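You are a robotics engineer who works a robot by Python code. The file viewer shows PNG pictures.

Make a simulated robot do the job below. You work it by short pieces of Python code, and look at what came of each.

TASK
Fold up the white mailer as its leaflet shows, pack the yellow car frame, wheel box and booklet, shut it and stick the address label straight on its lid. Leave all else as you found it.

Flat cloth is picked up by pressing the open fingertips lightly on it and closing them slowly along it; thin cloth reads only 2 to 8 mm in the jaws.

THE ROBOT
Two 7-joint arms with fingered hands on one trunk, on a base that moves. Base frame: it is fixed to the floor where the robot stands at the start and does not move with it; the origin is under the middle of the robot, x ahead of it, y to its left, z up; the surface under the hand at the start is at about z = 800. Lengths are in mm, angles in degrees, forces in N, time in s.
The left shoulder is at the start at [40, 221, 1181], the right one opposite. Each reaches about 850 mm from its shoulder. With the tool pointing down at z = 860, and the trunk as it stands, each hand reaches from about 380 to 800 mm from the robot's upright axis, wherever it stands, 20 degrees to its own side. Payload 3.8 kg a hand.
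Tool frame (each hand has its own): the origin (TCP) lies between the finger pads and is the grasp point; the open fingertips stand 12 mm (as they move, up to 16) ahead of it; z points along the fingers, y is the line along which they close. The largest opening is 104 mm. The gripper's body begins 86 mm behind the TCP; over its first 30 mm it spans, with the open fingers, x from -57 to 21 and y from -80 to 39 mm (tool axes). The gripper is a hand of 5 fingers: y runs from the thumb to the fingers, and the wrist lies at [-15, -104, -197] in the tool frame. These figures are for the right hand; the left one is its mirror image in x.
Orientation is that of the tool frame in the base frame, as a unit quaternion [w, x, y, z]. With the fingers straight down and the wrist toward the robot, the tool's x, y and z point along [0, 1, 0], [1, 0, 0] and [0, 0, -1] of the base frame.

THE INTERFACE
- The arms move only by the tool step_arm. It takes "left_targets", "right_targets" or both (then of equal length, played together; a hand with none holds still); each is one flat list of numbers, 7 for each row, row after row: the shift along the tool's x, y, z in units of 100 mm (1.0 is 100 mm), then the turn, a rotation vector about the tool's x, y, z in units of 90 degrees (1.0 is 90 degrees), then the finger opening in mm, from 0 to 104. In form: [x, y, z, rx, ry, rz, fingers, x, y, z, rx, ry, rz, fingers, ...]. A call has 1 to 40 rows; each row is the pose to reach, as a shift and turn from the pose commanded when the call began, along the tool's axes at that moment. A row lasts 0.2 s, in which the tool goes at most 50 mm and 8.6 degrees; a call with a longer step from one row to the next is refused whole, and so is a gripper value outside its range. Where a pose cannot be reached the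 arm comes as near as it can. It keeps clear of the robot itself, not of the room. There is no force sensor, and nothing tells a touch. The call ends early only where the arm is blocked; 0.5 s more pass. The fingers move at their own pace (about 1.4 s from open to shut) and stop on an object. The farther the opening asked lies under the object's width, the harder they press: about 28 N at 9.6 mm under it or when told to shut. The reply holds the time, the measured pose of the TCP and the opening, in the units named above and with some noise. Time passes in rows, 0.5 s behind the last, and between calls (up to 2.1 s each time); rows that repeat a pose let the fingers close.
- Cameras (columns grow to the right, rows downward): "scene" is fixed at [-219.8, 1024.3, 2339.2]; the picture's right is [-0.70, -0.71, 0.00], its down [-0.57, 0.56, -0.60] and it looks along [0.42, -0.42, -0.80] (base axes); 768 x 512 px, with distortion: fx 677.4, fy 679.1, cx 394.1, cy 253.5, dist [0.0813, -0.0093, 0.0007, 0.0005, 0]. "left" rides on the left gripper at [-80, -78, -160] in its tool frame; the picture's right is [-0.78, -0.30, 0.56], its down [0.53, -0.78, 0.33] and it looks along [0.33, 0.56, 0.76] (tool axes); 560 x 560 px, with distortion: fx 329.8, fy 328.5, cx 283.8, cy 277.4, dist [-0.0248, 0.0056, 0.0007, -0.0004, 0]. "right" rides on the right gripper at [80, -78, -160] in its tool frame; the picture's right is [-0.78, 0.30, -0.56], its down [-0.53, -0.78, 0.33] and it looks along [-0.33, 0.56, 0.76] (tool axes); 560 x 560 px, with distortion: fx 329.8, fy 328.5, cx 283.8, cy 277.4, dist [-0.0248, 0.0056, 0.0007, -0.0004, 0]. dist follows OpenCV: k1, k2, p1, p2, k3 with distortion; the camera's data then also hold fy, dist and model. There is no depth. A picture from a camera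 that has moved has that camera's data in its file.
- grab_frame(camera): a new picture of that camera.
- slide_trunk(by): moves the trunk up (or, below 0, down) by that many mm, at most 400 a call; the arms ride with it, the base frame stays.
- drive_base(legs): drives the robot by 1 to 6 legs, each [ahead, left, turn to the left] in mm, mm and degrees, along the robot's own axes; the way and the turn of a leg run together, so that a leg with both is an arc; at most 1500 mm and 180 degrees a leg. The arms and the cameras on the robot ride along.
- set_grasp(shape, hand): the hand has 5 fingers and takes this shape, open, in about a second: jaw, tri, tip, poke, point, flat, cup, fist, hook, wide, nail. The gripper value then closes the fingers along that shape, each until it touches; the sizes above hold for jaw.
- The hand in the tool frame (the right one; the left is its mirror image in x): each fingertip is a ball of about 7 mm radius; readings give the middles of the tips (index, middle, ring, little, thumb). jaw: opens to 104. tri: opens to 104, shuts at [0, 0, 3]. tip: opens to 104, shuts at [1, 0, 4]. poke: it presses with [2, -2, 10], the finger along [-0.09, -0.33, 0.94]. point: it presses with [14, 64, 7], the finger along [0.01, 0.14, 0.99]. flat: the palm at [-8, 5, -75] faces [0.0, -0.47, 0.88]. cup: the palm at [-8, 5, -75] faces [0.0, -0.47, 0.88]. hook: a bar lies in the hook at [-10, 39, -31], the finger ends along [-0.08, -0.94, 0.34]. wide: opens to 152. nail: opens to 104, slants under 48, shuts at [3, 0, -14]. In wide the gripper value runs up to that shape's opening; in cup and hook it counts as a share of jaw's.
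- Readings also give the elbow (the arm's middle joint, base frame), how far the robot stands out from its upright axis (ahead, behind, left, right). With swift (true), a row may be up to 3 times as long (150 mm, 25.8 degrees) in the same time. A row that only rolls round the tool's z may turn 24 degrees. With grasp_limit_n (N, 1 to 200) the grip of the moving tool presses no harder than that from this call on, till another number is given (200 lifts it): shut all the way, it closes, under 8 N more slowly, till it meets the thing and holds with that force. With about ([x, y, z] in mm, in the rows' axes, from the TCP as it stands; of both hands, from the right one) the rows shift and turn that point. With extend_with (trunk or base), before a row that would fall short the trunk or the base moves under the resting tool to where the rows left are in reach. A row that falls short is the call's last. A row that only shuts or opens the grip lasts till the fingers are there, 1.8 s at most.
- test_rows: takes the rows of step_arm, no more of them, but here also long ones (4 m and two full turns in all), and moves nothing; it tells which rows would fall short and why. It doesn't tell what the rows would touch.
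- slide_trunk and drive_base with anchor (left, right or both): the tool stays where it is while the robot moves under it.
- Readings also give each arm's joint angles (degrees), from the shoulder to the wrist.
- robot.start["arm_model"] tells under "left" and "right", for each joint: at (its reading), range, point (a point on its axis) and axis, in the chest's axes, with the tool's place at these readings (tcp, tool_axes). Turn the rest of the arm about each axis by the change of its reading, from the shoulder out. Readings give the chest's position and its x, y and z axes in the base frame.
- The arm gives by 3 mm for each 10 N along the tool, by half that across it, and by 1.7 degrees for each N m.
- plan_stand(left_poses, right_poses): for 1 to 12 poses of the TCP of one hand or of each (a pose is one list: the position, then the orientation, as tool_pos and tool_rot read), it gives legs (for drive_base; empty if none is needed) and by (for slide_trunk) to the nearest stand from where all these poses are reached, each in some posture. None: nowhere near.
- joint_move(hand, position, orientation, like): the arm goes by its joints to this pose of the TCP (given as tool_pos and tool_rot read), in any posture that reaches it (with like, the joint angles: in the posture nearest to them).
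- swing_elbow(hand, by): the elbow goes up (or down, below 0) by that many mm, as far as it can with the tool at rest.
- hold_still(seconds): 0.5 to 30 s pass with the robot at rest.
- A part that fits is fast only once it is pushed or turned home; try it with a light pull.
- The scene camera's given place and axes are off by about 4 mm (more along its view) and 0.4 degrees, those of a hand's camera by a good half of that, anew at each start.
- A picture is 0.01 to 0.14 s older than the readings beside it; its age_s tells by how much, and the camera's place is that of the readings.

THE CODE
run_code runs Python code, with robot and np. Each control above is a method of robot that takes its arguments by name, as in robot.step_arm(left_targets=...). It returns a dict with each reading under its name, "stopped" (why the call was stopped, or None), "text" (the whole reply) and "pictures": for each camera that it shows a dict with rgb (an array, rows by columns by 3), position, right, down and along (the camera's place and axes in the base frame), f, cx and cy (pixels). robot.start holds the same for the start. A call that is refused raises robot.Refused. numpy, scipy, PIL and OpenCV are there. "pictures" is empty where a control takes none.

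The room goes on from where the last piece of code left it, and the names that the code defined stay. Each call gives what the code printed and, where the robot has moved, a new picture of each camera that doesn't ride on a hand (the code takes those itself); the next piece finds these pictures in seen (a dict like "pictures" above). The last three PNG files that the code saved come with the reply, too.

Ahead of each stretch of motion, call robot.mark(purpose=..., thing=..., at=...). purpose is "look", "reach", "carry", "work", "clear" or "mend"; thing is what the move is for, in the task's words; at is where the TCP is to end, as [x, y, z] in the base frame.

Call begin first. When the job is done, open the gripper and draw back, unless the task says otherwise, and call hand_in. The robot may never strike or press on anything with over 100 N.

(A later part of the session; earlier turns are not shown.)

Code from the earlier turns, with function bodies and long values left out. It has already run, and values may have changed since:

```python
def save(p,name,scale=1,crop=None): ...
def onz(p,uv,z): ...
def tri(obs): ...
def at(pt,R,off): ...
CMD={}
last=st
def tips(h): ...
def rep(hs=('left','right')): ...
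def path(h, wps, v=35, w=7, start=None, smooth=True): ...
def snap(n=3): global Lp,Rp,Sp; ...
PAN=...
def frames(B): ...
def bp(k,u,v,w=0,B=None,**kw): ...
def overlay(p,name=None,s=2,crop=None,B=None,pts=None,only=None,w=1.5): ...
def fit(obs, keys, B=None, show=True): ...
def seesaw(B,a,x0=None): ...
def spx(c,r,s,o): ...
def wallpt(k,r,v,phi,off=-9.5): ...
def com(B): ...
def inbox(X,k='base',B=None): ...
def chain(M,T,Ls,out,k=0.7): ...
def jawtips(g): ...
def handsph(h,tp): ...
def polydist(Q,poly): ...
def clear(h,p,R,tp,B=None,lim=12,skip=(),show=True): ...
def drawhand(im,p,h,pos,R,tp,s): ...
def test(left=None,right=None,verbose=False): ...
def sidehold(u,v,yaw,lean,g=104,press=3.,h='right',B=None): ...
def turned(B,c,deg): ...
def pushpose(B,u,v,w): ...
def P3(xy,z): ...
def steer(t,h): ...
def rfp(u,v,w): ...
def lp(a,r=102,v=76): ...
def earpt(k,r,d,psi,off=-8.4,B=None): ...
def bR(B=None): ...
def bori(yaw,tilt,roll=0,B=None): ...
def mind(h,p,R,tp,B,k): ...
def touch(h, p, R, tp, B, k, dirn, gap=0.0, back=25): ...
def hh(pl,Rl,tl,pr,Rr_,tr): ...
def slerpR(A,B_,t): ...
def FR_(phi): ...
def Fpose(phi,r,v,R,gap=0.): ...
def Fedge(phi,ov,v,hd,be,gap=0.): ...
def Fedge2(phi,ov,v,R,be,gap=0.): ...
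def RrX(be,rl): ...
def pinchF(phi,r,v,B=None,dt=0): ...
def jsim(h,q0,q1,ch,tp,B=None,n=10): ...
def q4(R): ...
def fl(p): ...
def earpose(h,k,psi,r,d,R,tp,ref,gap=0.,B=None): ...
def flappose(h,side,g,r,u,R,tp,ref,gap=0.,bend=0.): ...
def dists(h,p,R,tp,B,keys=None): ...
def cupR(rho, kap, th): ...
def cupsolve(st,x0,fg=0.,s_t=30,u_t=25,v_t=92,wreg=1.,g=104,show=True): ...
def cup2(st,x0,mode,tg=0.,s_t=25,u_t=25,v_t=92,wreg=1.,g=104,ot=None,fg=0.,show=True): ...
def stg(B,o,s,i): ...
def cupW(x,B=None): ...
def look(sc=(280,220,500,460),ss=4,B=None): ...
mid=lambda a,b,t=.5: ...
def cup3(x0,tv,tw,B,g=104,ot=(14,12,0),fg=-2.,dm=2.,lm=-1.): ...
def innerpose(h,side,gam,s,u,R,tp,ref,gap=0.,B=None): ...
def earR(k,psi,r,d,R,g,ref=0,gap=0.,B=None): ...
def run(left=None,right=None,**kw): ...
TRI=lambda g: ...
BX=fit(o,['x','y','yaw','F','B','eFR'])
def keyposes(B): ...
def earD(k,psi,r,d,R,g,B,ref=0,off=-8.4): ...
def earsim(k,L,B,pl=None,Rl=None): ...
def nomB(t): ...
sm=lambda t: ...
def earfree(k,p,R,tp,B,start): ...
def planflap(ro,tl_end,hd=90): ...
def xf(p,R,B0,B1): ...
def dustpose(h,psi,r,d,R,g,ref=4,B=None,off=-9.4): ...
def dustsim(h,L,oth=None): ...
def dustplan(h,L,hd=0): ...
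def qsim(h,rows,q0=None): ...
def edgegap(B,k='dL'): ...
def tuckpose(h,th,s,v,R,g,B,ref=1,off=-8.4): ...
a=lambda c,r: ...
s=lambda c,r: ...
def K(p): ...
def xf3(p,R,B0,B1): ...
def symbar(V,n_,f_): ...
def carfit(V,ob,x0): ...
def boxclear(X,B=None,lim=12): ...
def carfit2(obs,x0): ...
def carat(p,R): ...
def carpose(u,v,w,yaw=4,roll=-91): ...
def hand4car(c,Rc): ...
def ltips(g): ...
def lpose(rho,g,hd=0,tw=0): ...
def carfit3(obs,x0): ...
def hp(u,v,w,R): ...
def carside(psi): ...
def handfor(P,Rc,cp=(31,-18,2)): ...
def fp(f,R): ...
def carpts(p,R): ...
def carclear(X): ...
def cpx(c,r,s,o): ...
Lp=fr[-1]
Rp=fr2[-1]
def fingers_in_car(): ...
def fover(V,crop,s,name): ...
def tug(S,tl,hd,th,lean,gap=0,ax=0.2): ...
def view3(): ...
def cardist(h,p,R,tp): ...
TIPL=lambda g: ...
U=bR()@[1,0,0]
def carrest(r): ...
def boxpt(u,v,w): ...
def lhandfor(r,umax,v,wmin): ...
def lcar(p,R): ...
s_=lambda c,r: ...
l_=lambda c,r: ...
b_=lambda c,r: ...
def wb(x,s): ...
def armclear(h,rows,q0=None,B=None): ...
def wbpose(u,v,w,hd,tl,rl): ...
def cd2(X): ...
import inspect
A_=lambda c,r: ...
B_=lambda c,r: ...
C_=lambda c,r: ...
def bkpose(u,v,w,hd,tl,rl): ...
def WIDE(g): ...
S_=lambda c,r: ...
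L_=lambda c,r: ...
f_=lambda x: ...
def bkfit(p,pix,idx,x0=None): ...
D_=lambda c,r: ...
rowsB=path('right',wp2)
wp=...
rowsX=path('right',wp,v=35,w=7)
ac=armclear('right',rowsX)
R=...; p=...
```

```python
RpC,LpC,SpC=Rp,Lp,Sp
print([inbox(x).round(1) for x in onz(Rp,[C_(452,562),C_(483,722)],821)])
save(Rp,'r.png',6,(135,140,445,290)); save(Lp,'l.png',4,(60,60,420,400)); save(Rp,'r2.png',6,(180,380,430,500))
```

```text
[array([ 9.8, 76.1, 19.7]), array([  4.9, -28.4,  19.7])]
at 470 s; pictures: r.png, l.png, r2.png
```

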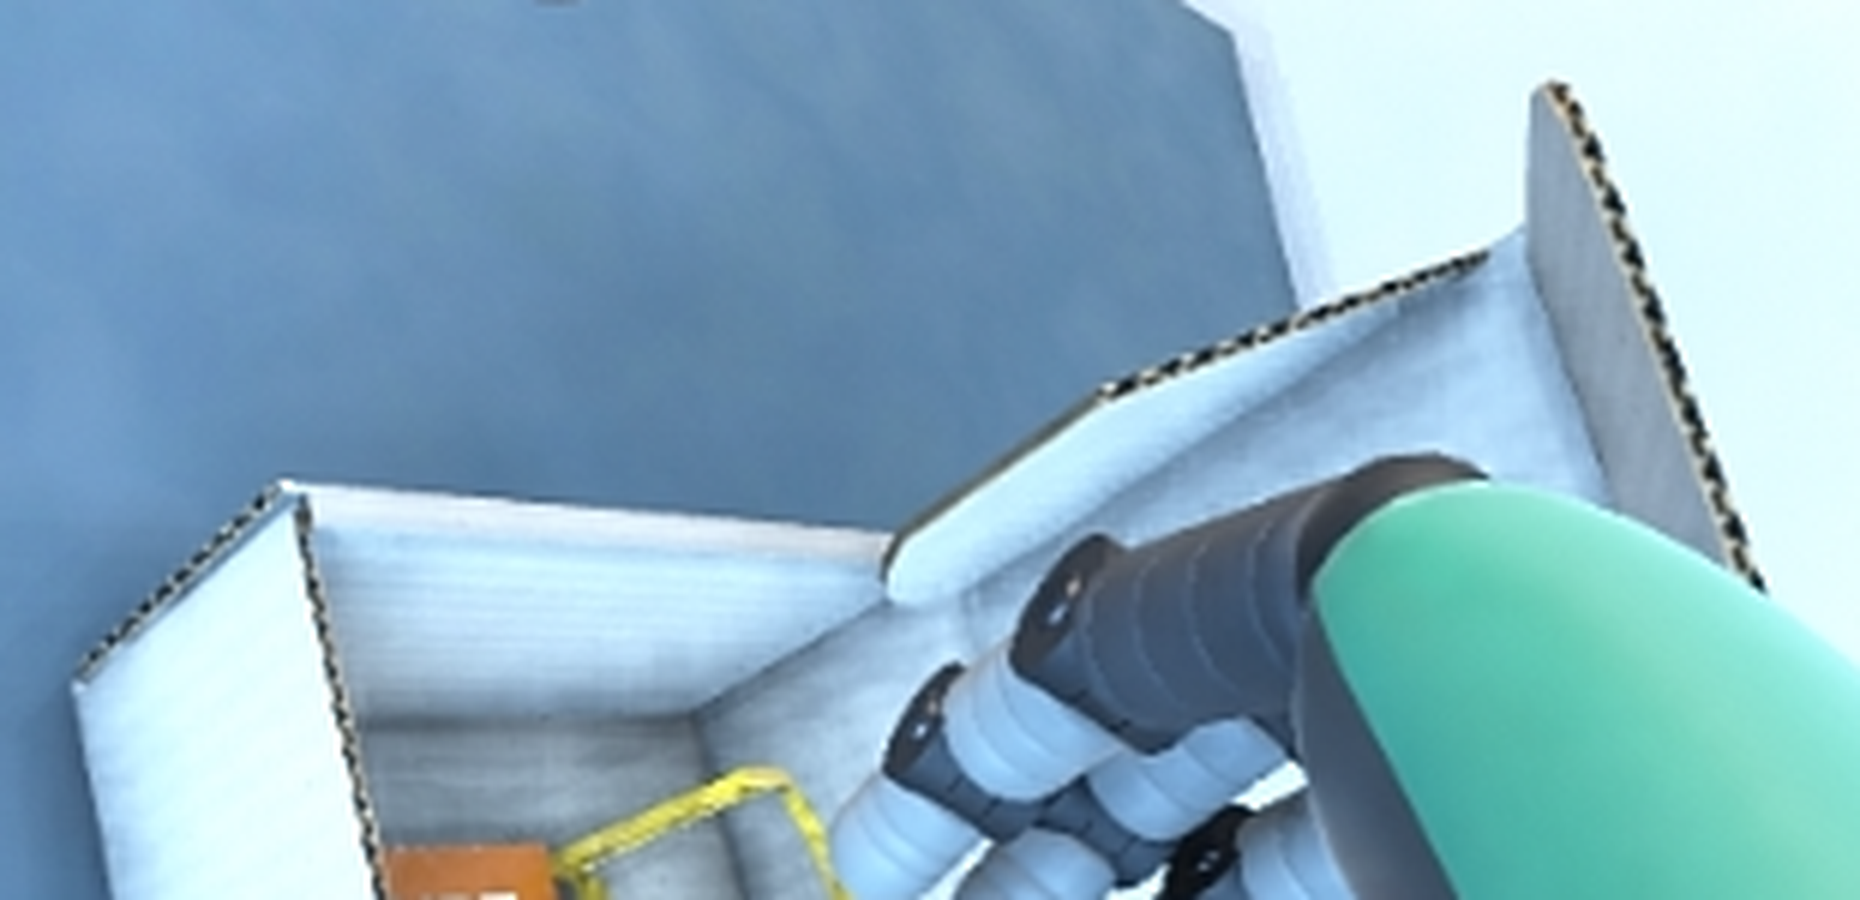

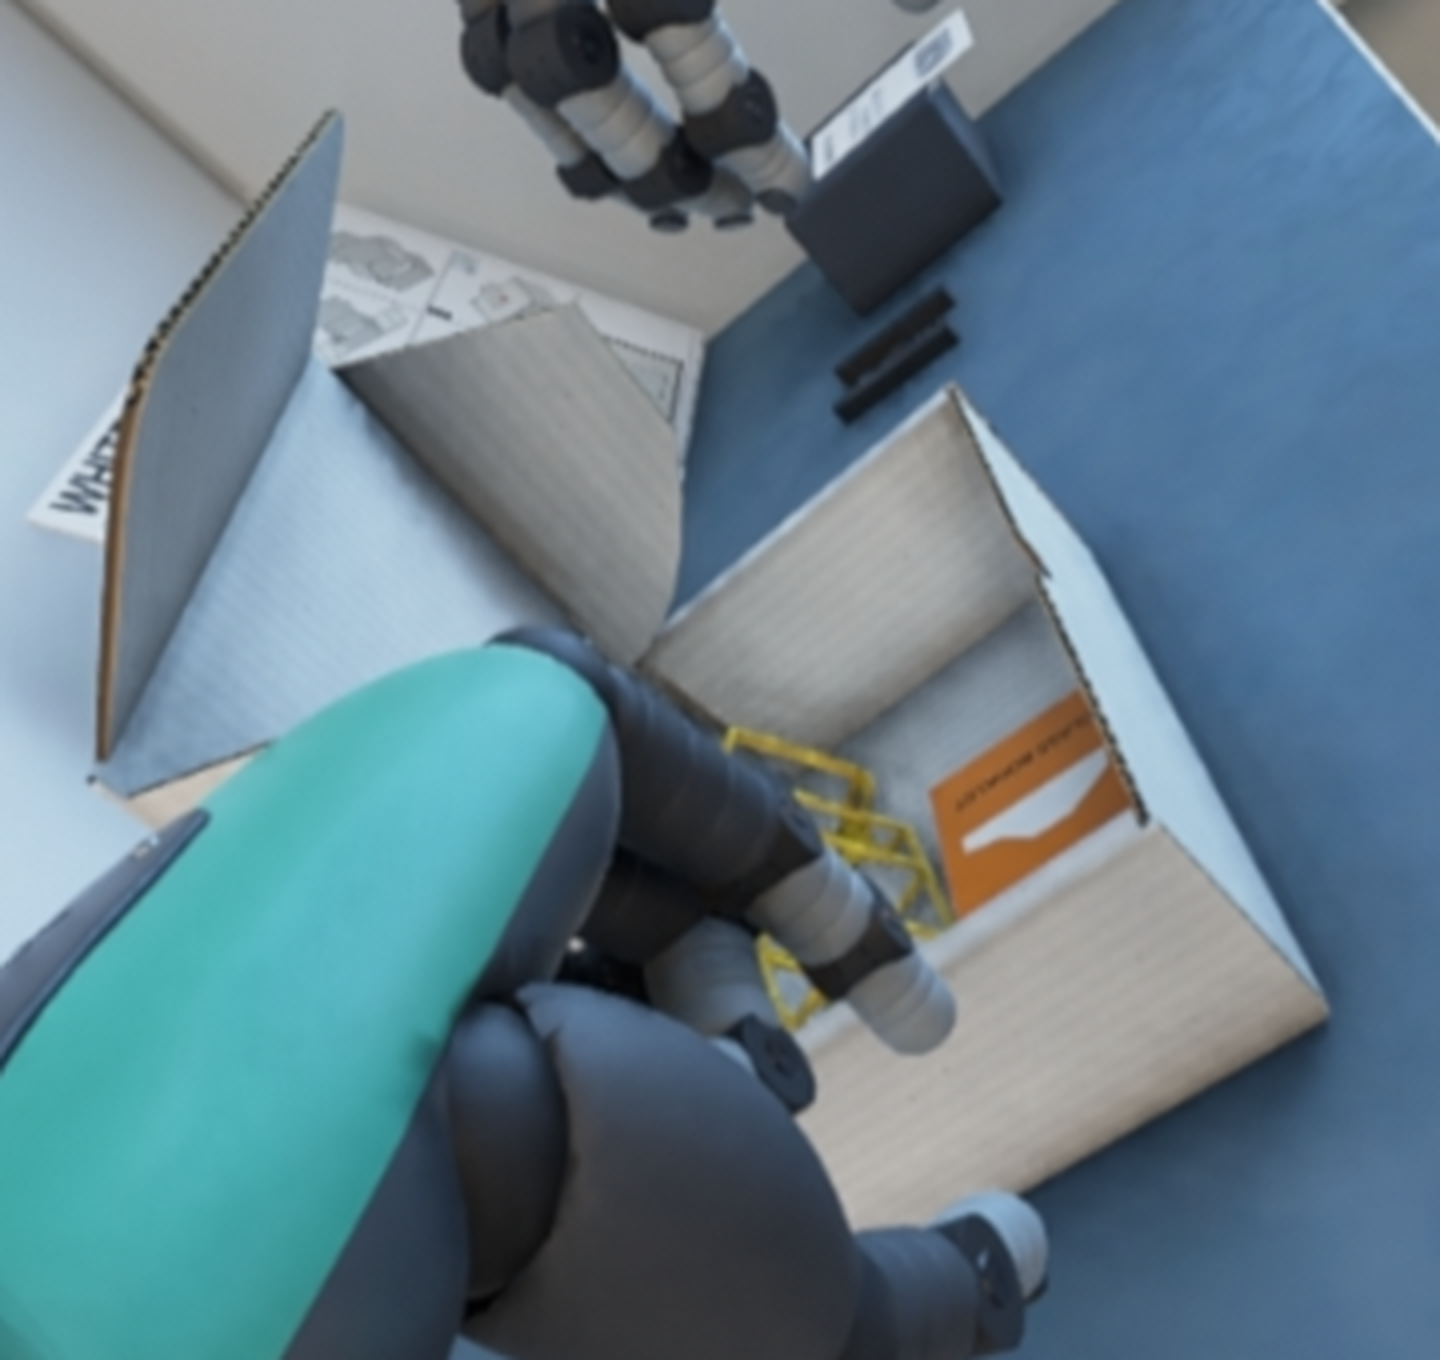

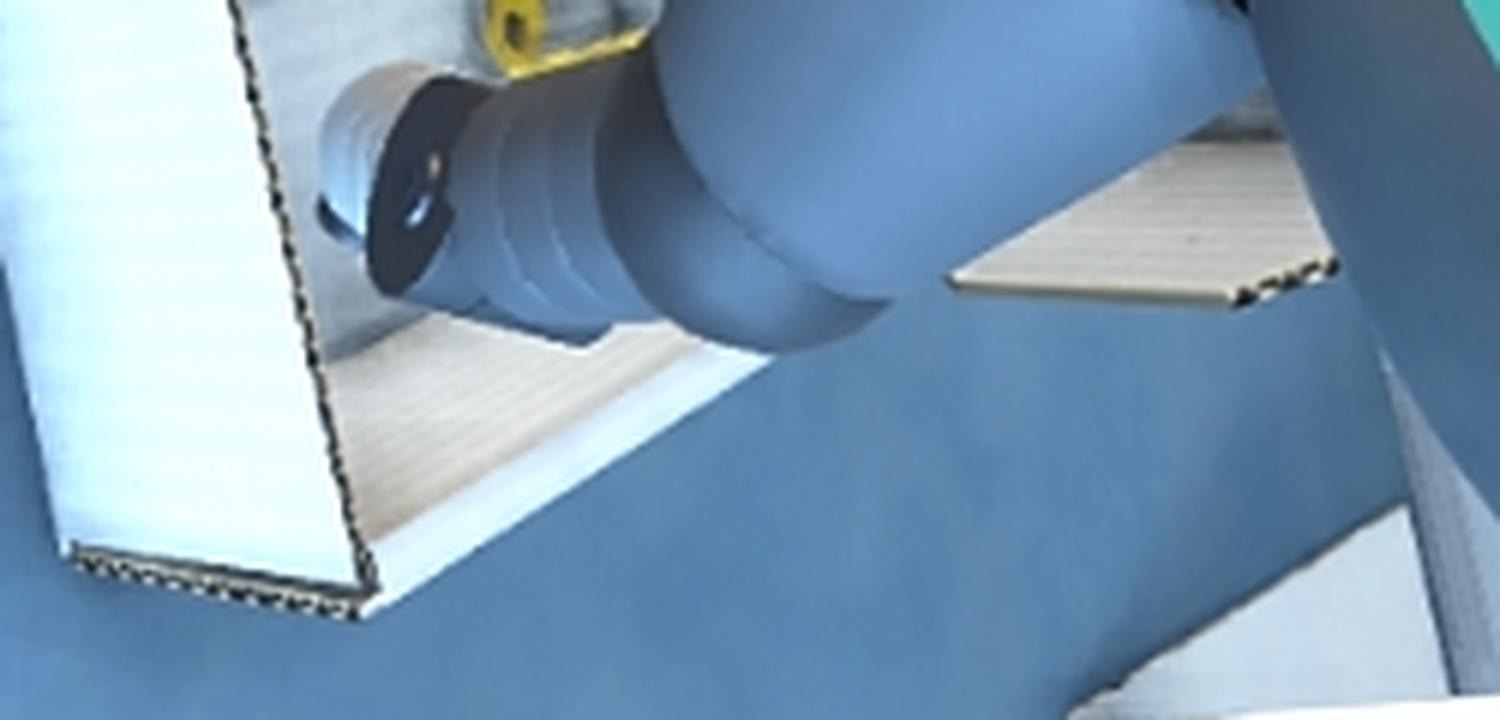

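```python
R1=lambda c,r: cpx(c,r,6,(135,140)); R2=lambda c,r: cpx(c,r,6,(180,380)); L1=lambda c,r: cpx(c,r,4,(60,60))
for k,(r_,l_) in {'Ftl':(R1(303,497),L1(1143,822)),'Ftr':(R2(372,588),L1(953,388)),'bridgeO':(R1(285,483),L1(1162,827)),'botL':(R1(78,686),L1(1328,1012)),'lidcorner':(R1(1522,232),L1(92,778)),'dRc':(R2(1238,298),L1(575,300)),'dRb':(R2(950,281),L1(683,432))}.items():
    X,e=tri([(RpC,r_),(LpC,l_)]);print(k,inbox(X).round(1),e)
print('model', [inbox(bp(k,*uv)).round(1) for k,uv in [('F',(-167.5,121.5)),('F',(-167.5,-121.5)),('lid',(322.5,111.5)),('dR',(289.5,-190.5)),('tuck',(404.5,0)),('lid',(167.5,0))]])
z=801.3+89.5
print('bridge by L',[inbox(x).round(1) for x in onz(LpC,[L1(1162,827),L1(1000,925),L1(990,897),L1(830,1030)],z)])
print('bridge by R',[inbox(x).round(1) for x in onz(RpC,[R1(600,508),R1(600,545)],z)],[inbox(x).round(1) for x in onz(RpC,[R2(600,465),R2(575,425)],z)])
```

```text
Ftl [-75.5 122.2  86.9] [0.9, 0.9]
Ftr [ -75.8 -123.6   85.9] [2.0, 2.0]
bridgeO [-78.1 125.2  85.6] [1.4, 1.4]
botL [-76.8 122.9  -4.8] [1.1, 1.1]
lidcorner [ 69.9 112.8 240.4] [0.4, 0.4]
dRc [  -4.3 -108.2  197.7] [2.0, 2.0]
dRb [   1.3 -107.6  143.8] [2.0, 2.0]
model [array([-81.8, 121.5,  88. ]), array([ -81.8, -121.5,   88. ]), array([ 66.4, 111.5, 241.8]), array([  -8.1, -106.6,  199.9]), array([ -4.7,   0. , 282.6]), array([84.4,  0. , 87.9])]
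bridge by L [array([-80.4, 130.2,  89.5]), array([-38. , 128. ,  89.5]), array([-37.6, 118.4,  89.5]), array([ 11.9, 126.1,  89.5])]
bridge by R [array([-12.9, 123.5,  89.5]), array([-15.1, 115.7,  89.5])] [array([ -28.9, -125.4,   89.5]), array([ -32. , -117.8,   89.5])]
at 470 s; pictures: none, as the robot has not moved
```

```python
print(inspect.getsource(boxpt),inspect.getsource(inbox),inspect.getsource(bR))
BX['x']+=2.5*U[0];BX['y']+=2.5*U[1];BX['F']=90.5
from scipy.optimize import brentq
def JT(g):
    y=7.3+g/2; return np.array([[5.8,y,4.5],[-11.2,y+.5,3.8],[-27.8,y,.1],[-42,y+2.3,-12.2],[0,-y-.6,3.1]])
def lidB(phi,tau): return {**BX,'lid':phi+(90-BX['B']),'tuck':tau}
def lidpose(phi,tau,d,g,tl=None,v=0,hd=0,rl=0,gap=0,tmin=-15):
    B=lidB(phi,tau);th=bp('tuck',322.5+d,v,-9.4,B=B);T=frames(B)['lid'];tp=JT(g)
    def pose(t): R=bori(hd,t,rl);return th-R@tp[4],R
    def f(t): p,R=pose(t);X=(tp[:3]@R.T+p-T[1])@T[0];return (-X[:,2]).min()-8.4-gap
    if tl is None: tl=max(tmin,brentq(f,-70,70)) if f(-70)<0 else tmin
    return (*pose(tl),tl,f(tl))
SCH=[(6.6,53.5,64),(13,64,62),(21,78,60),(29,94,57),(37,106,55),(45,110,54),(53,110,53),(59,110,53),(66,107,52)]
rws=[]
for phi,tau,d in SCH:
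    p,R,tl,gp=lidpose(phi,tau,d,62);B=lidB(phi,tau);rws.append((p,R,62))
    print((phi,tau,d),inbox(p).round(),round(tl),round(gp,1),'tip',inbox(bp('tuck',404.5,0,B=B)).round(),'th',inbox(p+R@JT(62)[4]).round(),clear('right',p,R,JT(62),B=B,lim=8,show=False))
print(qsim('right',path('right',[r[:2] for r in rws])))
test(right=path('right',[r[:2] for r in rws]))
```

```text
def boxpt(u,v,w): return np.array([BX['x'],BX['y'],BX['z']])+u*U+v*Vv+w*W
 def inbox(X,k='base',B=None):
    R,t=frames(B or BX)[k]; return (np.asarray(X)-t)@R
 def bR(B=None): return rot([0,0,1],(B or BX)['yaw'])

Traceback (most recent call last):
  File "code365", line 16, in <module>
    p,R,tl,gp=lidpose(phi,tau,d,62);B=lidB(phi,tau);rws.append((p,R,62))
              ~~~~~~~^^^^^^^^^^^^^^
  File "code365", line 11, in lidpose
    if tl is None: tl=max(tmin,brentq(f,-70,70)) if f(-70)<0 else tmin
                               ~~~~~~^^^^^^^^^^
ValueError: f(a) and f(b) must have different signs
at 470 s; pictures: none, as the robot has not moved
```

```python
def lidpose(phi,tau,d,g,tl=None,v=0,hd=0,rl=0,gap=0,tmin=-15):
    B=lidB(phi,tau);th=bp('tuck',322.5+d,v,-9.4,B=B);T=frames(B)['lid'];tp=JT(g)
    def pose(t): R=bori(hd,t,rl);return th-R@tp[4],R
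    def f(t): p,R=pose(t);X=(tp[:3]@R.T+p-T[1])@T[0];return (-X[:,2]).min()-8.4-gap
    if tl is None: tl=brentq(f,tmin,phi+10) if f(tmin)<0 else tmin
    return (*pose(tl),tl,f(tl))
rws=[]
for phi,tau,d in SCH:
    p,R,tl,gp=lidpose(phi,tau,d,62);B=lidB(phi,tau);rws.append((p,R,62))
    print((phi,tau,d),inbox(p).round(),round(tl),round(gp,1),'tip',inbox(bp('tuck',404.5,0,B=B)).round(),'th',inbox(p+R@JT(62)[4]).round(),clear('right',p,R,JT(62),B=B,lim=8,show=False))
print(qsim('right',path('right',[r[:2] for r in rws])))
test(right=path('right',[r[:2] for r in rws]))
```

```text
(6.6, 53.5, 64) [ 54.   0. 275.] -15 17.0 tip [ -5.   0. 283.] th [ 16.   0. 282.] {'tuck': ('thumb3', 0)}
(13, 64, 62) [ 30.   0. 255.] -15 7.5 tip [-30.   0. 257.] th [ -9.   0. 262.] {'lid': ('index3', 8), 'tuck': ('thumb3', 0)}
(21, 78, 60) [  7.   0. 228.] -10 -0.0 tip [-52.   0. 220.] th [-32.   0. 232.] {'lid': ('index3', 0), 'tuck': ('thumb3', 0)}
(29, 94, 57) [ -5.   0. 202.] -1 -0.0 tip [-60.   0. 179.] th [-44.   0. 200.] {'lid': ('index3', 0), 'tuck': ('thumb3', 0)}
(37, 106, 55) [-11.  -0. 179.] 4 0.0 tip [-58.  -0. 146.] th [-50.   0. 173.] {'lid': ('index3', 0), 'tuck': ('thumb3', 0)}
(45, 110, 54) [-19.   0. 162.] 10 -0.0 tip [-60.   0. 123.] th [-57.   0. 152.] {'lid': ('index3', 0), 'tuck': ('thumb3', 0)}
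(53, 110, 53) [-28.  -0. 147.] 17 0.0 tip [-63.   0. 103.] th [-64.  -0. 133.] {'lid': ('index3', 0), 'tuck': ('thumb3', 0)}
(59, 110, 53) [-33.  -0. 135.] 23 -0.0 tip [-64.  -0.  87.] th [-68.  -0. 117.] {'lid': ('index3', 0), 'tuck': ('thumb3', 0)}
(66, 107, 52) [-40.   0. 122.] 29 -0.0 tip [-67.   0.  70.] th [-73.   0. 100.] {'F': ('thumb3', 8), 'lid': ('index3', 0), 'tuck': ('thumb3', 0)}
('emax 0 mmin 17 dq 18', array([ 79.,  22., -97., 109.,   4., -79.,  93.]))
right 16 rows: every row is in reach
at 470 s; pictures: scene
```

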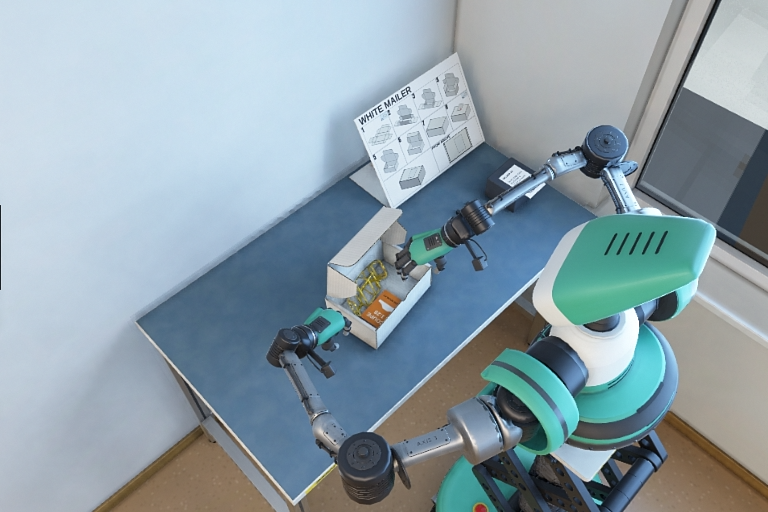

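```python
RA=bori(-90,45); tl_=TIPL(24)
def anc(w,u=-25,v=123.5): return at(boxpt(u,v,w),RA,tl_[0])
for phi,tau in ((6.6,54),(40,106),(66,107),(90,90)): print(phi,clear('left',anc(96.5),RA,tl_,B=lidB(phi,tau),lim=14,show=False))
rowsL=path('left',[(anc(125,-30,140),RA,25,25),(anc(104),RA,25,12)],v=25,w=6)
p0,R0,_,_=lidpose(6.6,53.5,64,62)
rowsR=path('right',[(boxpt(-75,-5,300),bori(22,-4,-2),62,35),(boxpt(0,0,318),bori(4,-12,0),62,30),(p0+[0,0,14]+3*U,R0,62,20)],v=30,w=6.5)
print(len(rowsL),len(rowsR),qsim('left',rowsL),qsim('right',rowsR))
for p,R,g in rowsR: print(inbox(p).round(),clear('right',p,R,JT(62),lim=25,show=False))
for p,R,g in rowsL: print(inbox(p).round(),clear('left',p,R,tl_,lim=20,show=False))
test(left=rowsL,right=rowsR);print(last['left_fingertips'])
```

```text
6.6 {'eFL': ('index3', 8), 'oL': ('index3', 0), 'sL': ('index3', 0), 'iL': ('index3', 2)}
40 {'eFL': ('index3', 8), 'oL': ('index3', 0), 'sL': ('index3', 0), 'iL': ('index3', 2)}
66 {'lid': ('index2', 11), 'eFL': ('index3', 8), 'dL': ('index2', 7), 'oL': ('index3', 0), 'sL': ('index3', 0), 'iL': ('index3', 2)}
90 {'lid': ('index3', 6), 'eFL': ('index3', 8), 'dL': ('index3', 6), 'oL': ('index3', 0), 'sL': ('index3', 0), 'iL': ('index3', 2)}
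8 11 ('emax 0 mmin 19 dq 15', array([ 34.,  39., -20.,  68., 126., -81., -90.])) ('emax 0 mmin 13 dq 14', array([109., -10., -88.,  31.,  84., -82.,  33.]))
[-108.   -9.  233.] {}
[-99.  -8. 251.] {}
[-90.  -7. 269.] {'tuck': ('ring2', 20)}
[-81.  -6. 287.] {'tuck': ('ring2', 17)}
[-68.  -5. 302.] {'tuck': ('ring3', 16)}
[-43.  -3. 308.] {'tuck': ('index3', 8)}
[-19.  -1. 313.] {'tuck': ('index3', 19)}
[  4.   0. 316.] {}
[ 22.   0. 307.] {'tuck': ('thumb3', 23)}
[ 39.   0. 298.] {'tuck': ('thumb3', 13)}
[ 57.   0. 289.] {'tuck': ('thumb3', 14)}
[-44. 204. 143.] {}
[-41. 193. 137.] {}
[-37. 183. 130.] {}
[-34. 172. 124.] {}
[-30. 161. 117.] {}
[-28. 152. 110.] {}
[-26. 146. 101.] {'oL': ('index3', 17), 'sL': ('index3', 17), 'iL': ('index3', 19)}
[-23. 139.  93.] {'eFL': ('index3', 15), 'oL': ('index3', 8), 'sL': ('index3', 8), 'iL': ('index3', 9)}
left 8 rows: every row is in reach
right 11 rows: every row is in reach
[[-1.2, 17.4, 3.3], [8.6, -3.5, -47.2], [25.3, -7.4, -54.8], [35.6, -7.6, -62.1], [0.4, -19.9, 2.5]]
at 470 s; pictures: scene
```

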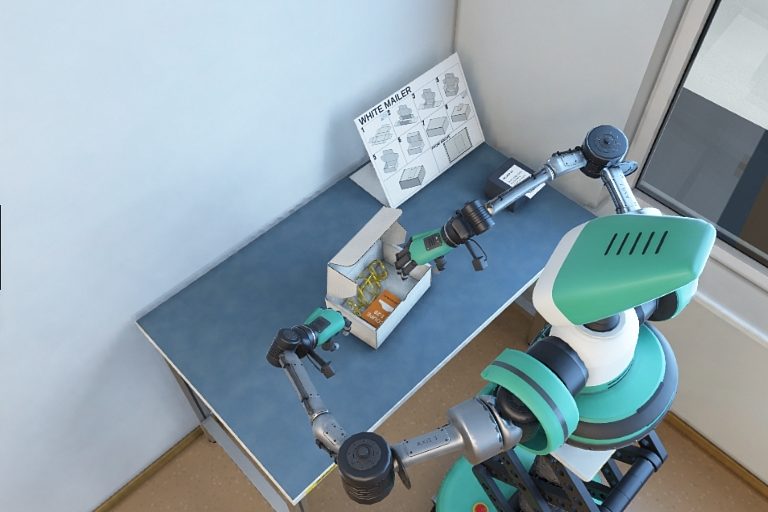

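```python
tl_=np.array(last['left_fingertips'])
p0,R0,_,_=lidpose(6.6,53.5,64,62,tmin=-10)
rowsR=path('right',[(boxpt(-80,-5,305),bori(22,-2,-2),62,35),(boxpt(0,0,320),bori(4,-8,0),62,30),(p0+[0,0,12]+3*U,R0,62,20)],v=30,w=6.5)
rowsL=path('left',[(anc(125,-30,140),RA,25,25),(anc(103),RA,25,9)],v=25,w=5)
print(len(rowsL),len(rowsR))
robot.mark(purpose='reach',thing='white mailer',at=list(p0))
run(left=rowsL,right=rowsR); rep()
print(inbox(tips('left')[0]),[inbox(x).round(1) for x in tips('right')])
snap(2); overlay(Rp,'r.png',2,pts=np.r_[tips('left')[:1],tips('right')]); overlay(Lp,'l.png',2,pts=np.r_[tips('left')[:1],tips('right')]); overlay(Sp,'s.png',5,(300,150,470,360))
```

```text
10 11
t 472.8 stopped None base [-52.0, 281.7, 0.7] chest [-49.4, 283.2, 1184.6]
  left [465.1 490.8 895.9] dev [-2.1   0.35  1.57] 0.3deg open 23.4 q [  55.   56.  -66.   68.  161.  -70. -106.] elb [ 135.  732. 1069.]
  right [ 567.6  367.5 1092.3] dev [-1.91  0.52  0.81] 0.3deg open 61.9 q [113.  -3. -98.  46.  91. -75.  42.] elb [ 271.  112. 1263.]
t 472.8 stopped None base [-52.0, 281.7, 0.7] chest [-49.4, 283.2, 1184.6]
  left [465.1 490.8 895.9] dev [-2.1   0.35  1.57] 0.3deg open 23.4 q [  55.   56.  -66.   68.  161.  -70. -106.] elb [ 135.  732. 1069.]
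  right [ 567.6  367.5 1092.3] dev [-1.91  0.52  0.81] 0.3deg open 61.9 q [113.  -3. -98.  46.  91. -75.  42.] elb [ 271.  112. 1263.]
[-27.04 124.22 104.62] [array([ 92.2,   7.4, 281. ]), array([ 92.7,  -9.7, 280.1]), array([ 94.1, -26.8, 284.7]), array([ 98.9, -40.4, 295.3]), array([ 16.8,   1.2, 294.8])]
at 473 s; pictures: scene, r.png, l.png, s.png
```

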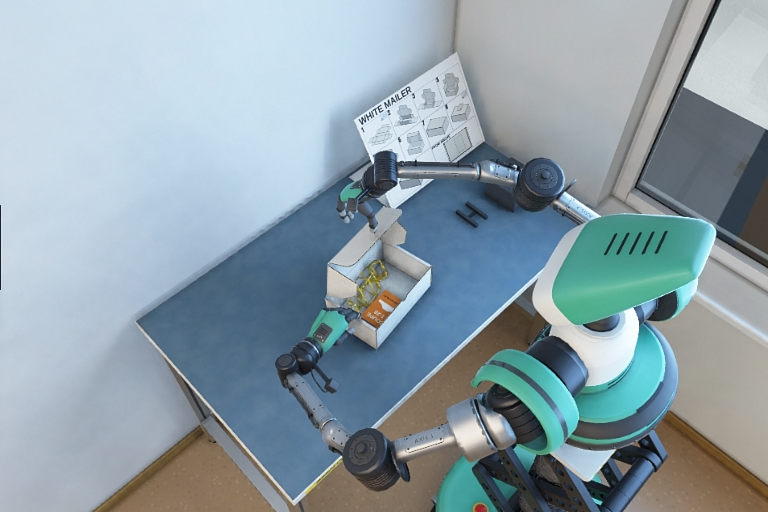

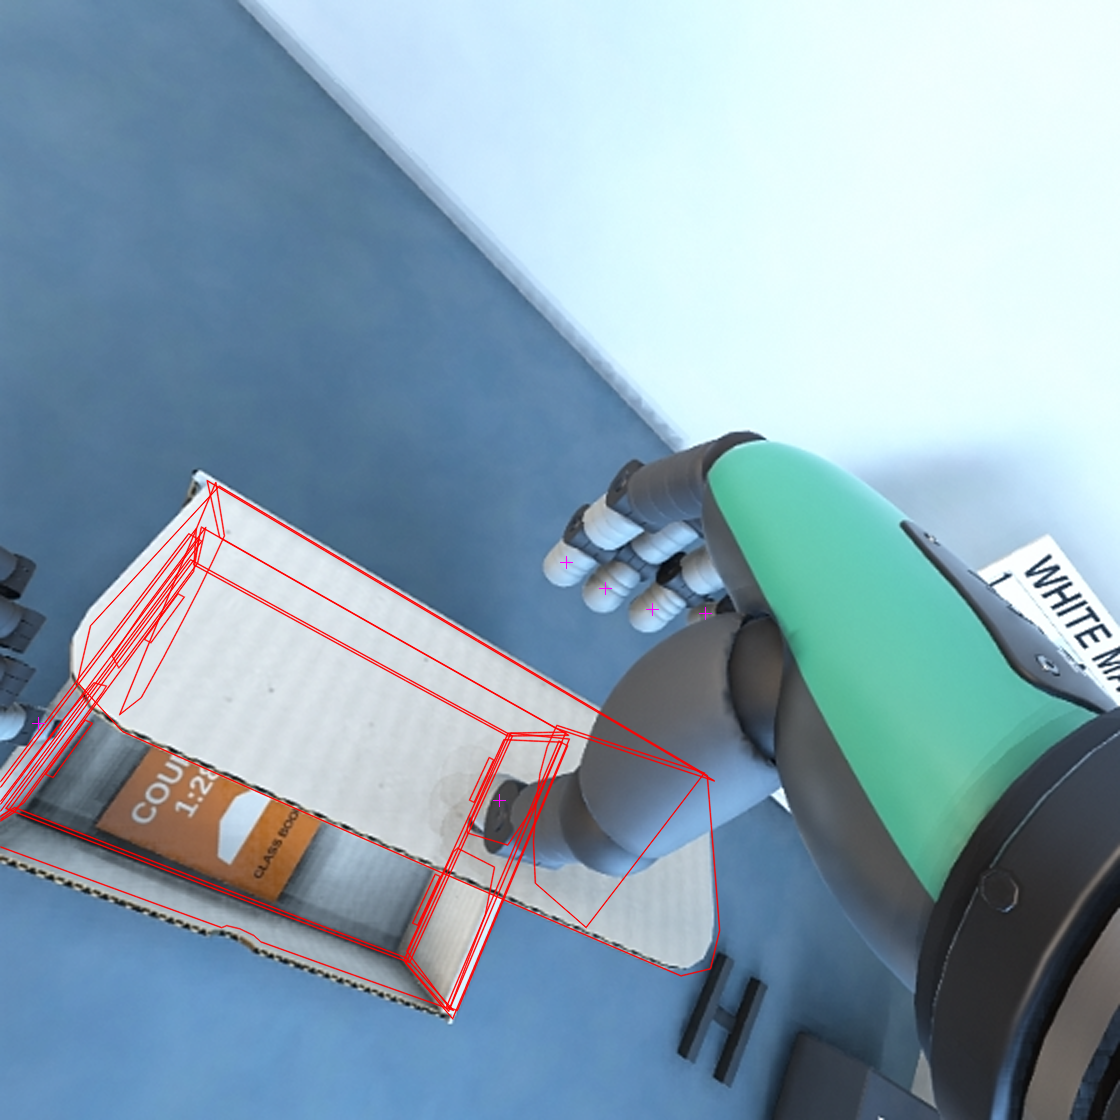

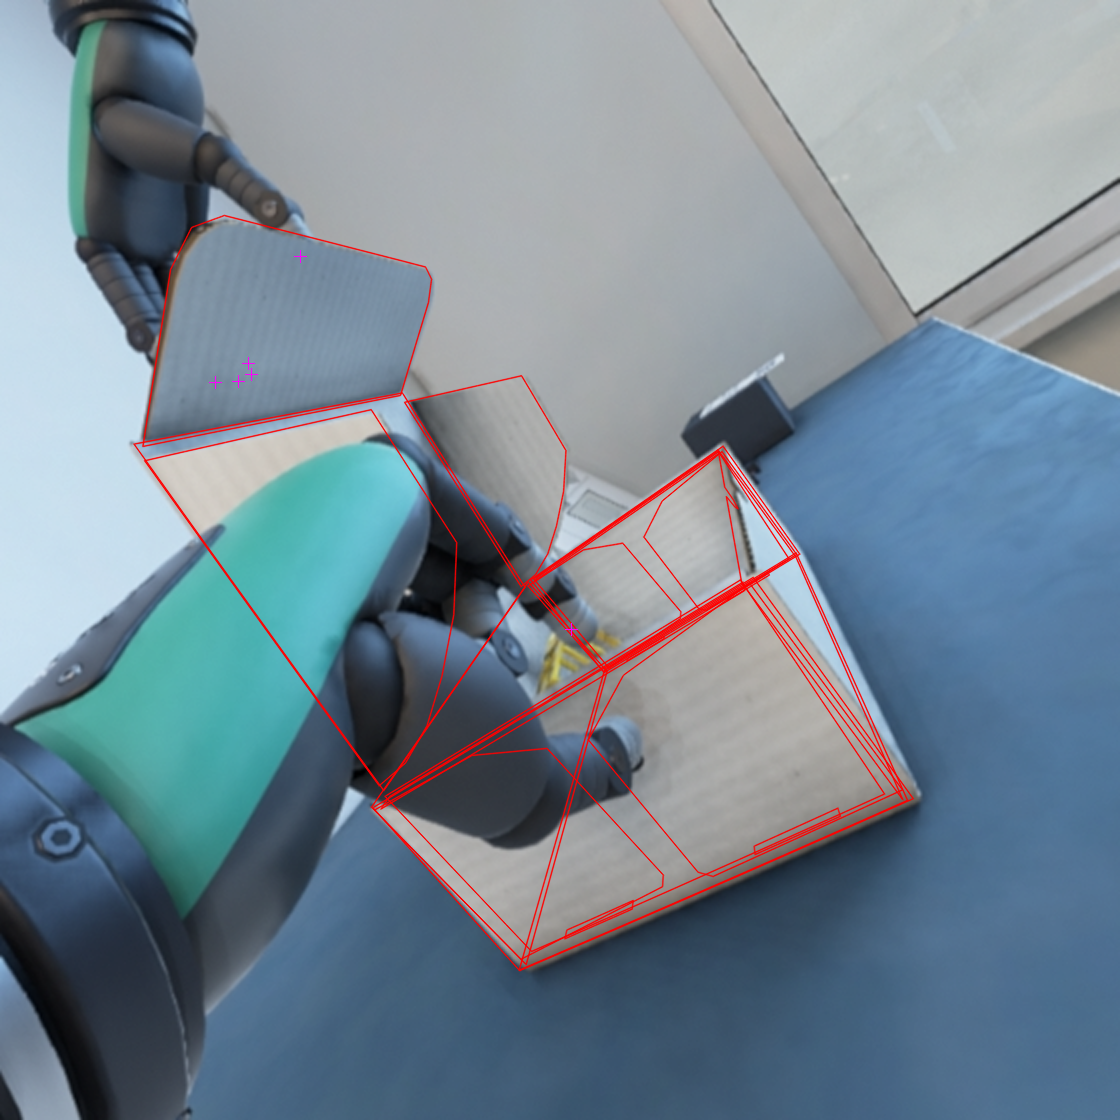

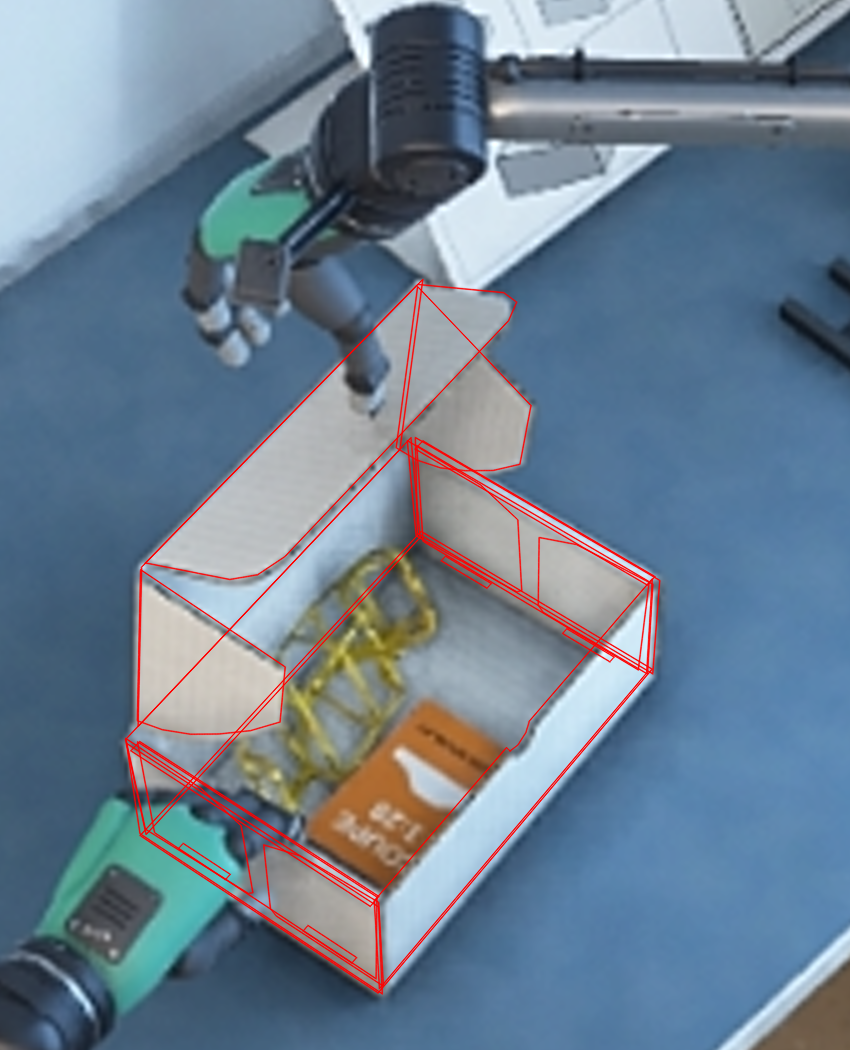

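```python
robot.mark(purpose='work',thing='white mailer',at=list(lidpose(66,107,52,62)[0]))
rowsL=path('left',[(anc(90.5,v=123),RA,25,4.5)])
rowsR=path('right',[(lidpose(6.6,53.5,64,62,tmin=-10)[0]+[0,0,1],CMD['right'][1],62,4)])
print(len(rowsL),len(rowsR))
wp=[(*lidpose(phi,tau,d,62,tmin=-10,gap=1.5)[:2],62,9) for phi,tau,d in SCH[1:4]]
rowsR+=path('right',wp,start=rowsR[-1][:2])
run(left=rowsL,right=rowsR); rep()
print(inbox(tips('left')[0]),last['left_fingertips'],[inbox(x).round(1) for x in tips('right')])
B=lidB(29,94)
snap(2); overlay(Rp,'r.png',2,B=B,only=['lid','tuck','F','dL','dR']); overlay(Lp,'l.png',2,B=B,only=['lid','tuck','F','dL','dR','oL']); overlay(Sp,'s.png',5,(300,170,470,360),B=B,only=['lid','tuck','F','dL','dR','oL'])
```

```text
3 3
t 476.0 stopped None base [-52.0, 281.6, 0.7] chest [-50.5, 283.9, 1186.0]
  left [465.7 491.5 884.1] dev [-1.58  1.55  2.27] 0.4deg open 26.3 q [ 41.  48. -41.  66. 143. -74. -99.] elb [ 124.  711. 1022.]
  right [ 507.5  358.1 1006.7] dev [-0.34  1.03  1.44] 0.5deg open 66.1 q [ 110.   13. -103.   87.   68.  -66.   73.] elb [ 275.   27. 1247.]
t 476.0 stopped None base [-52.0, 281.6, 0.7] chest [-50.5, 283.9, 1186.0]
  left [465.7 491.5 884.1] dev [-1.58  1.55  2.27] 0.4deg open 26.3 q [ 41.  48. -41.  66. 143. -74. -99.] elb [ 124.  711. 1022.]
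  right [ 507.5  358.1 1006.7] dev [-0.34  1.03  1.44] 0.5deg open 66.1 q [ 110.   13. -103.   87.   68.  -66.   73.] elb [ 275.   27. 1247.]
[-25.37 121.81  95.06] [[-0.2, 21.1, 3.9], [8.6, -3.5, -47.2], [25.3, -7.4, -54.8], [35.6, -7.6, -62.1], [0.4, -19.9, 2.5]] [array([ 32.6,   7.5, 202.2]), array([ 33.2,  -9.5, 201.4]), array([ 33.6, -26.7, 206.2]), array([ 36.4, -40.4, 217.5]), array([-45.5,   0.4, 202.3])]
at 476 s; pictures: scene, r.png, l.png, s.png
```

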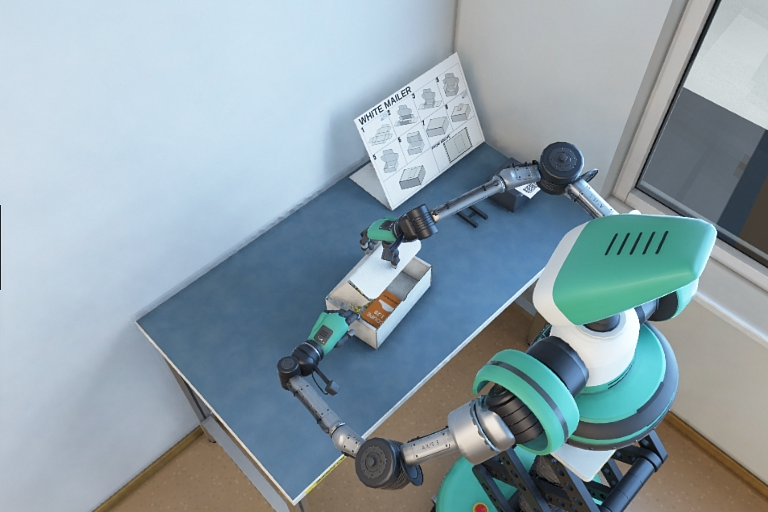

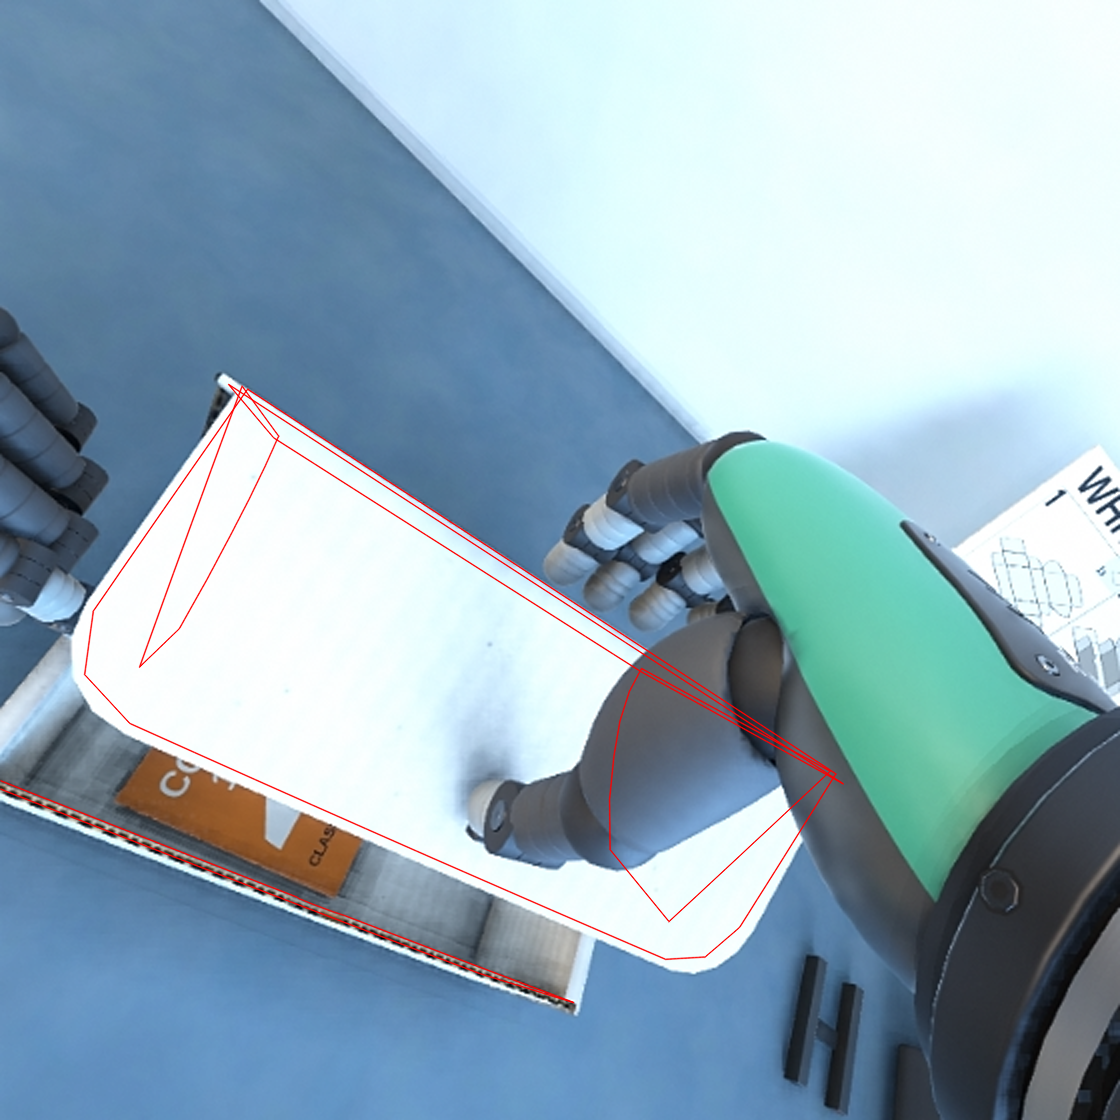

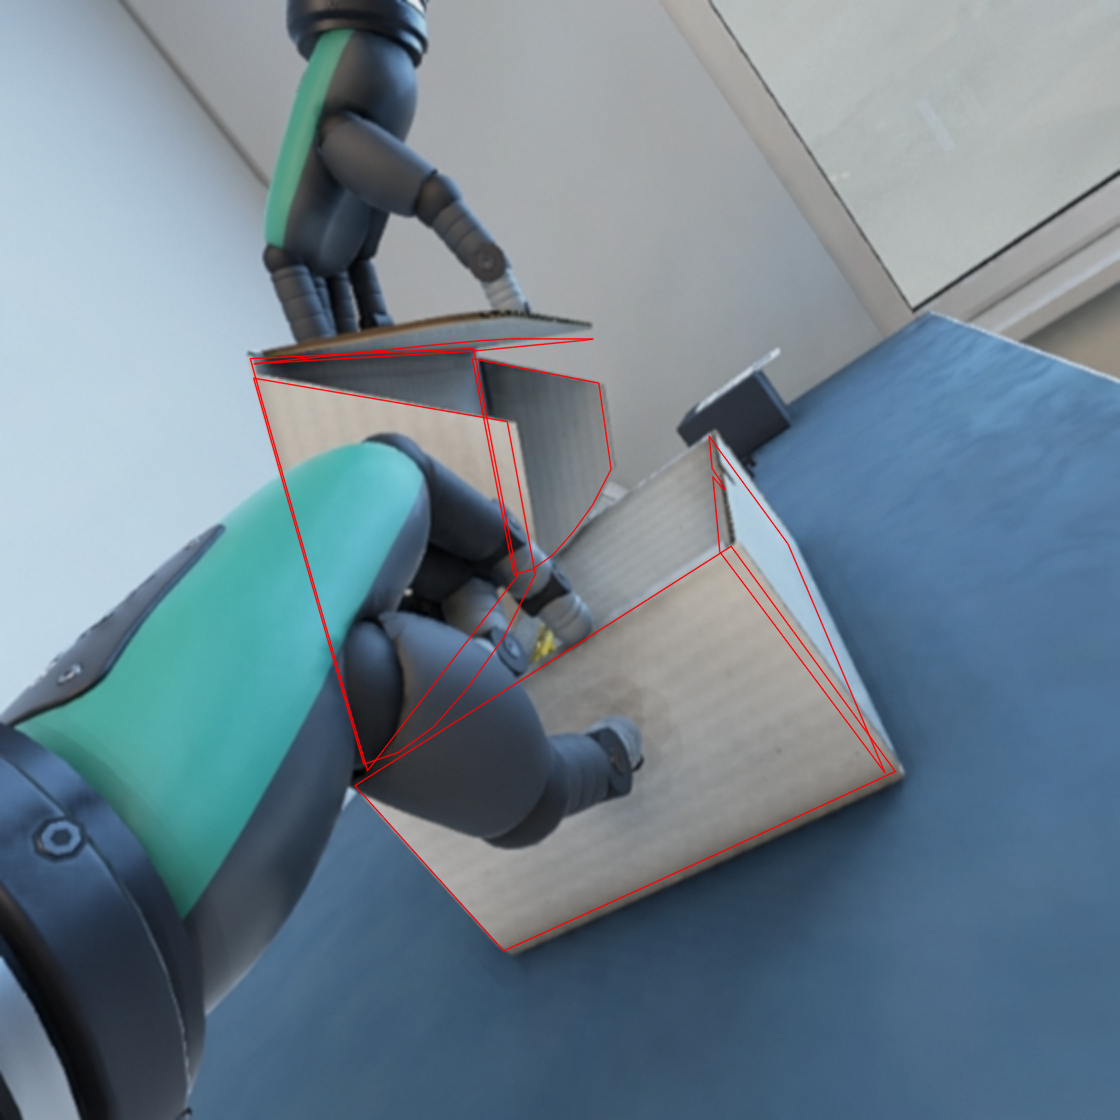

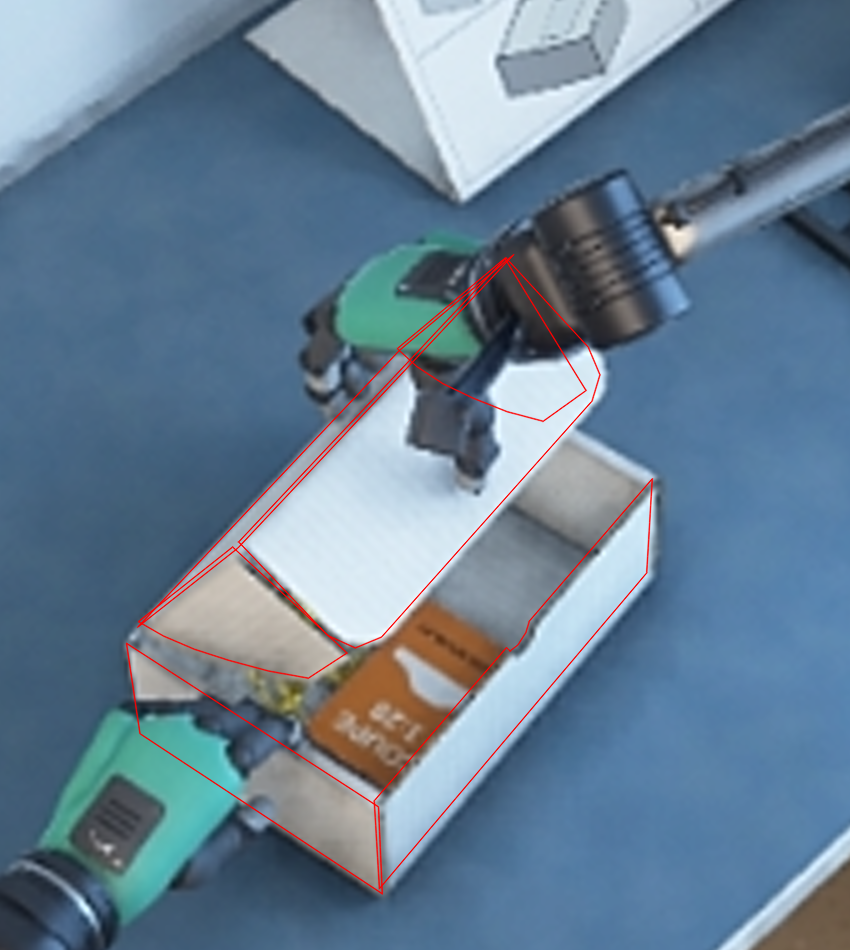

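```python
obs=[(Lp,'tuck',(398.5,-102),C_(591,326)),(Lp,'lid',(322.5,111.5),C_(249,354)),(Lp,'dR',(289.5,-190.5),C_(602,383)),(Rp,'lid',(322.5,111.5,0),C_(219,377)),(Rp,'tuck',(404.5,88),C_(122,733)),(Rp,'tuck',(404.5,-88),C_(668,969))]
Bf=fit(obs,['lid','tuck','B'],B=B)
th=tips('right')[4];print('thumb in tuck',inbox(th,'tuck',Bf),'fingers in lid',inbox(tips('right')[:3],'lid',Bf),last['right_fingertips'])
save(Lp,'l.png',4,(100,120,400,330))
```

```text
{'lid': 30.4, 'tuck': 93.3, 'B': 88.3} res [-1.56  3.19 -0.28  0.15 -0.54 -1.71  4.37  2.93 -0.64  0.71  0.27  1.12]
thumb in tuck [378.74   0.39  -9.92] fingers in lid [[291.41   7.55 -11.65]
 [290.39  -9.55 -11.82]
 [294.39 -26.65 -14.48]] [[6.4, 37.6, 3.5], [-10.7, 38.2, 4.3], [-27.8, 38.6, -0.5], [-41.5, 41.4, -11.8], [-0.6, -40.5, 2.8]]
at 476 s; pictures: l.png
```

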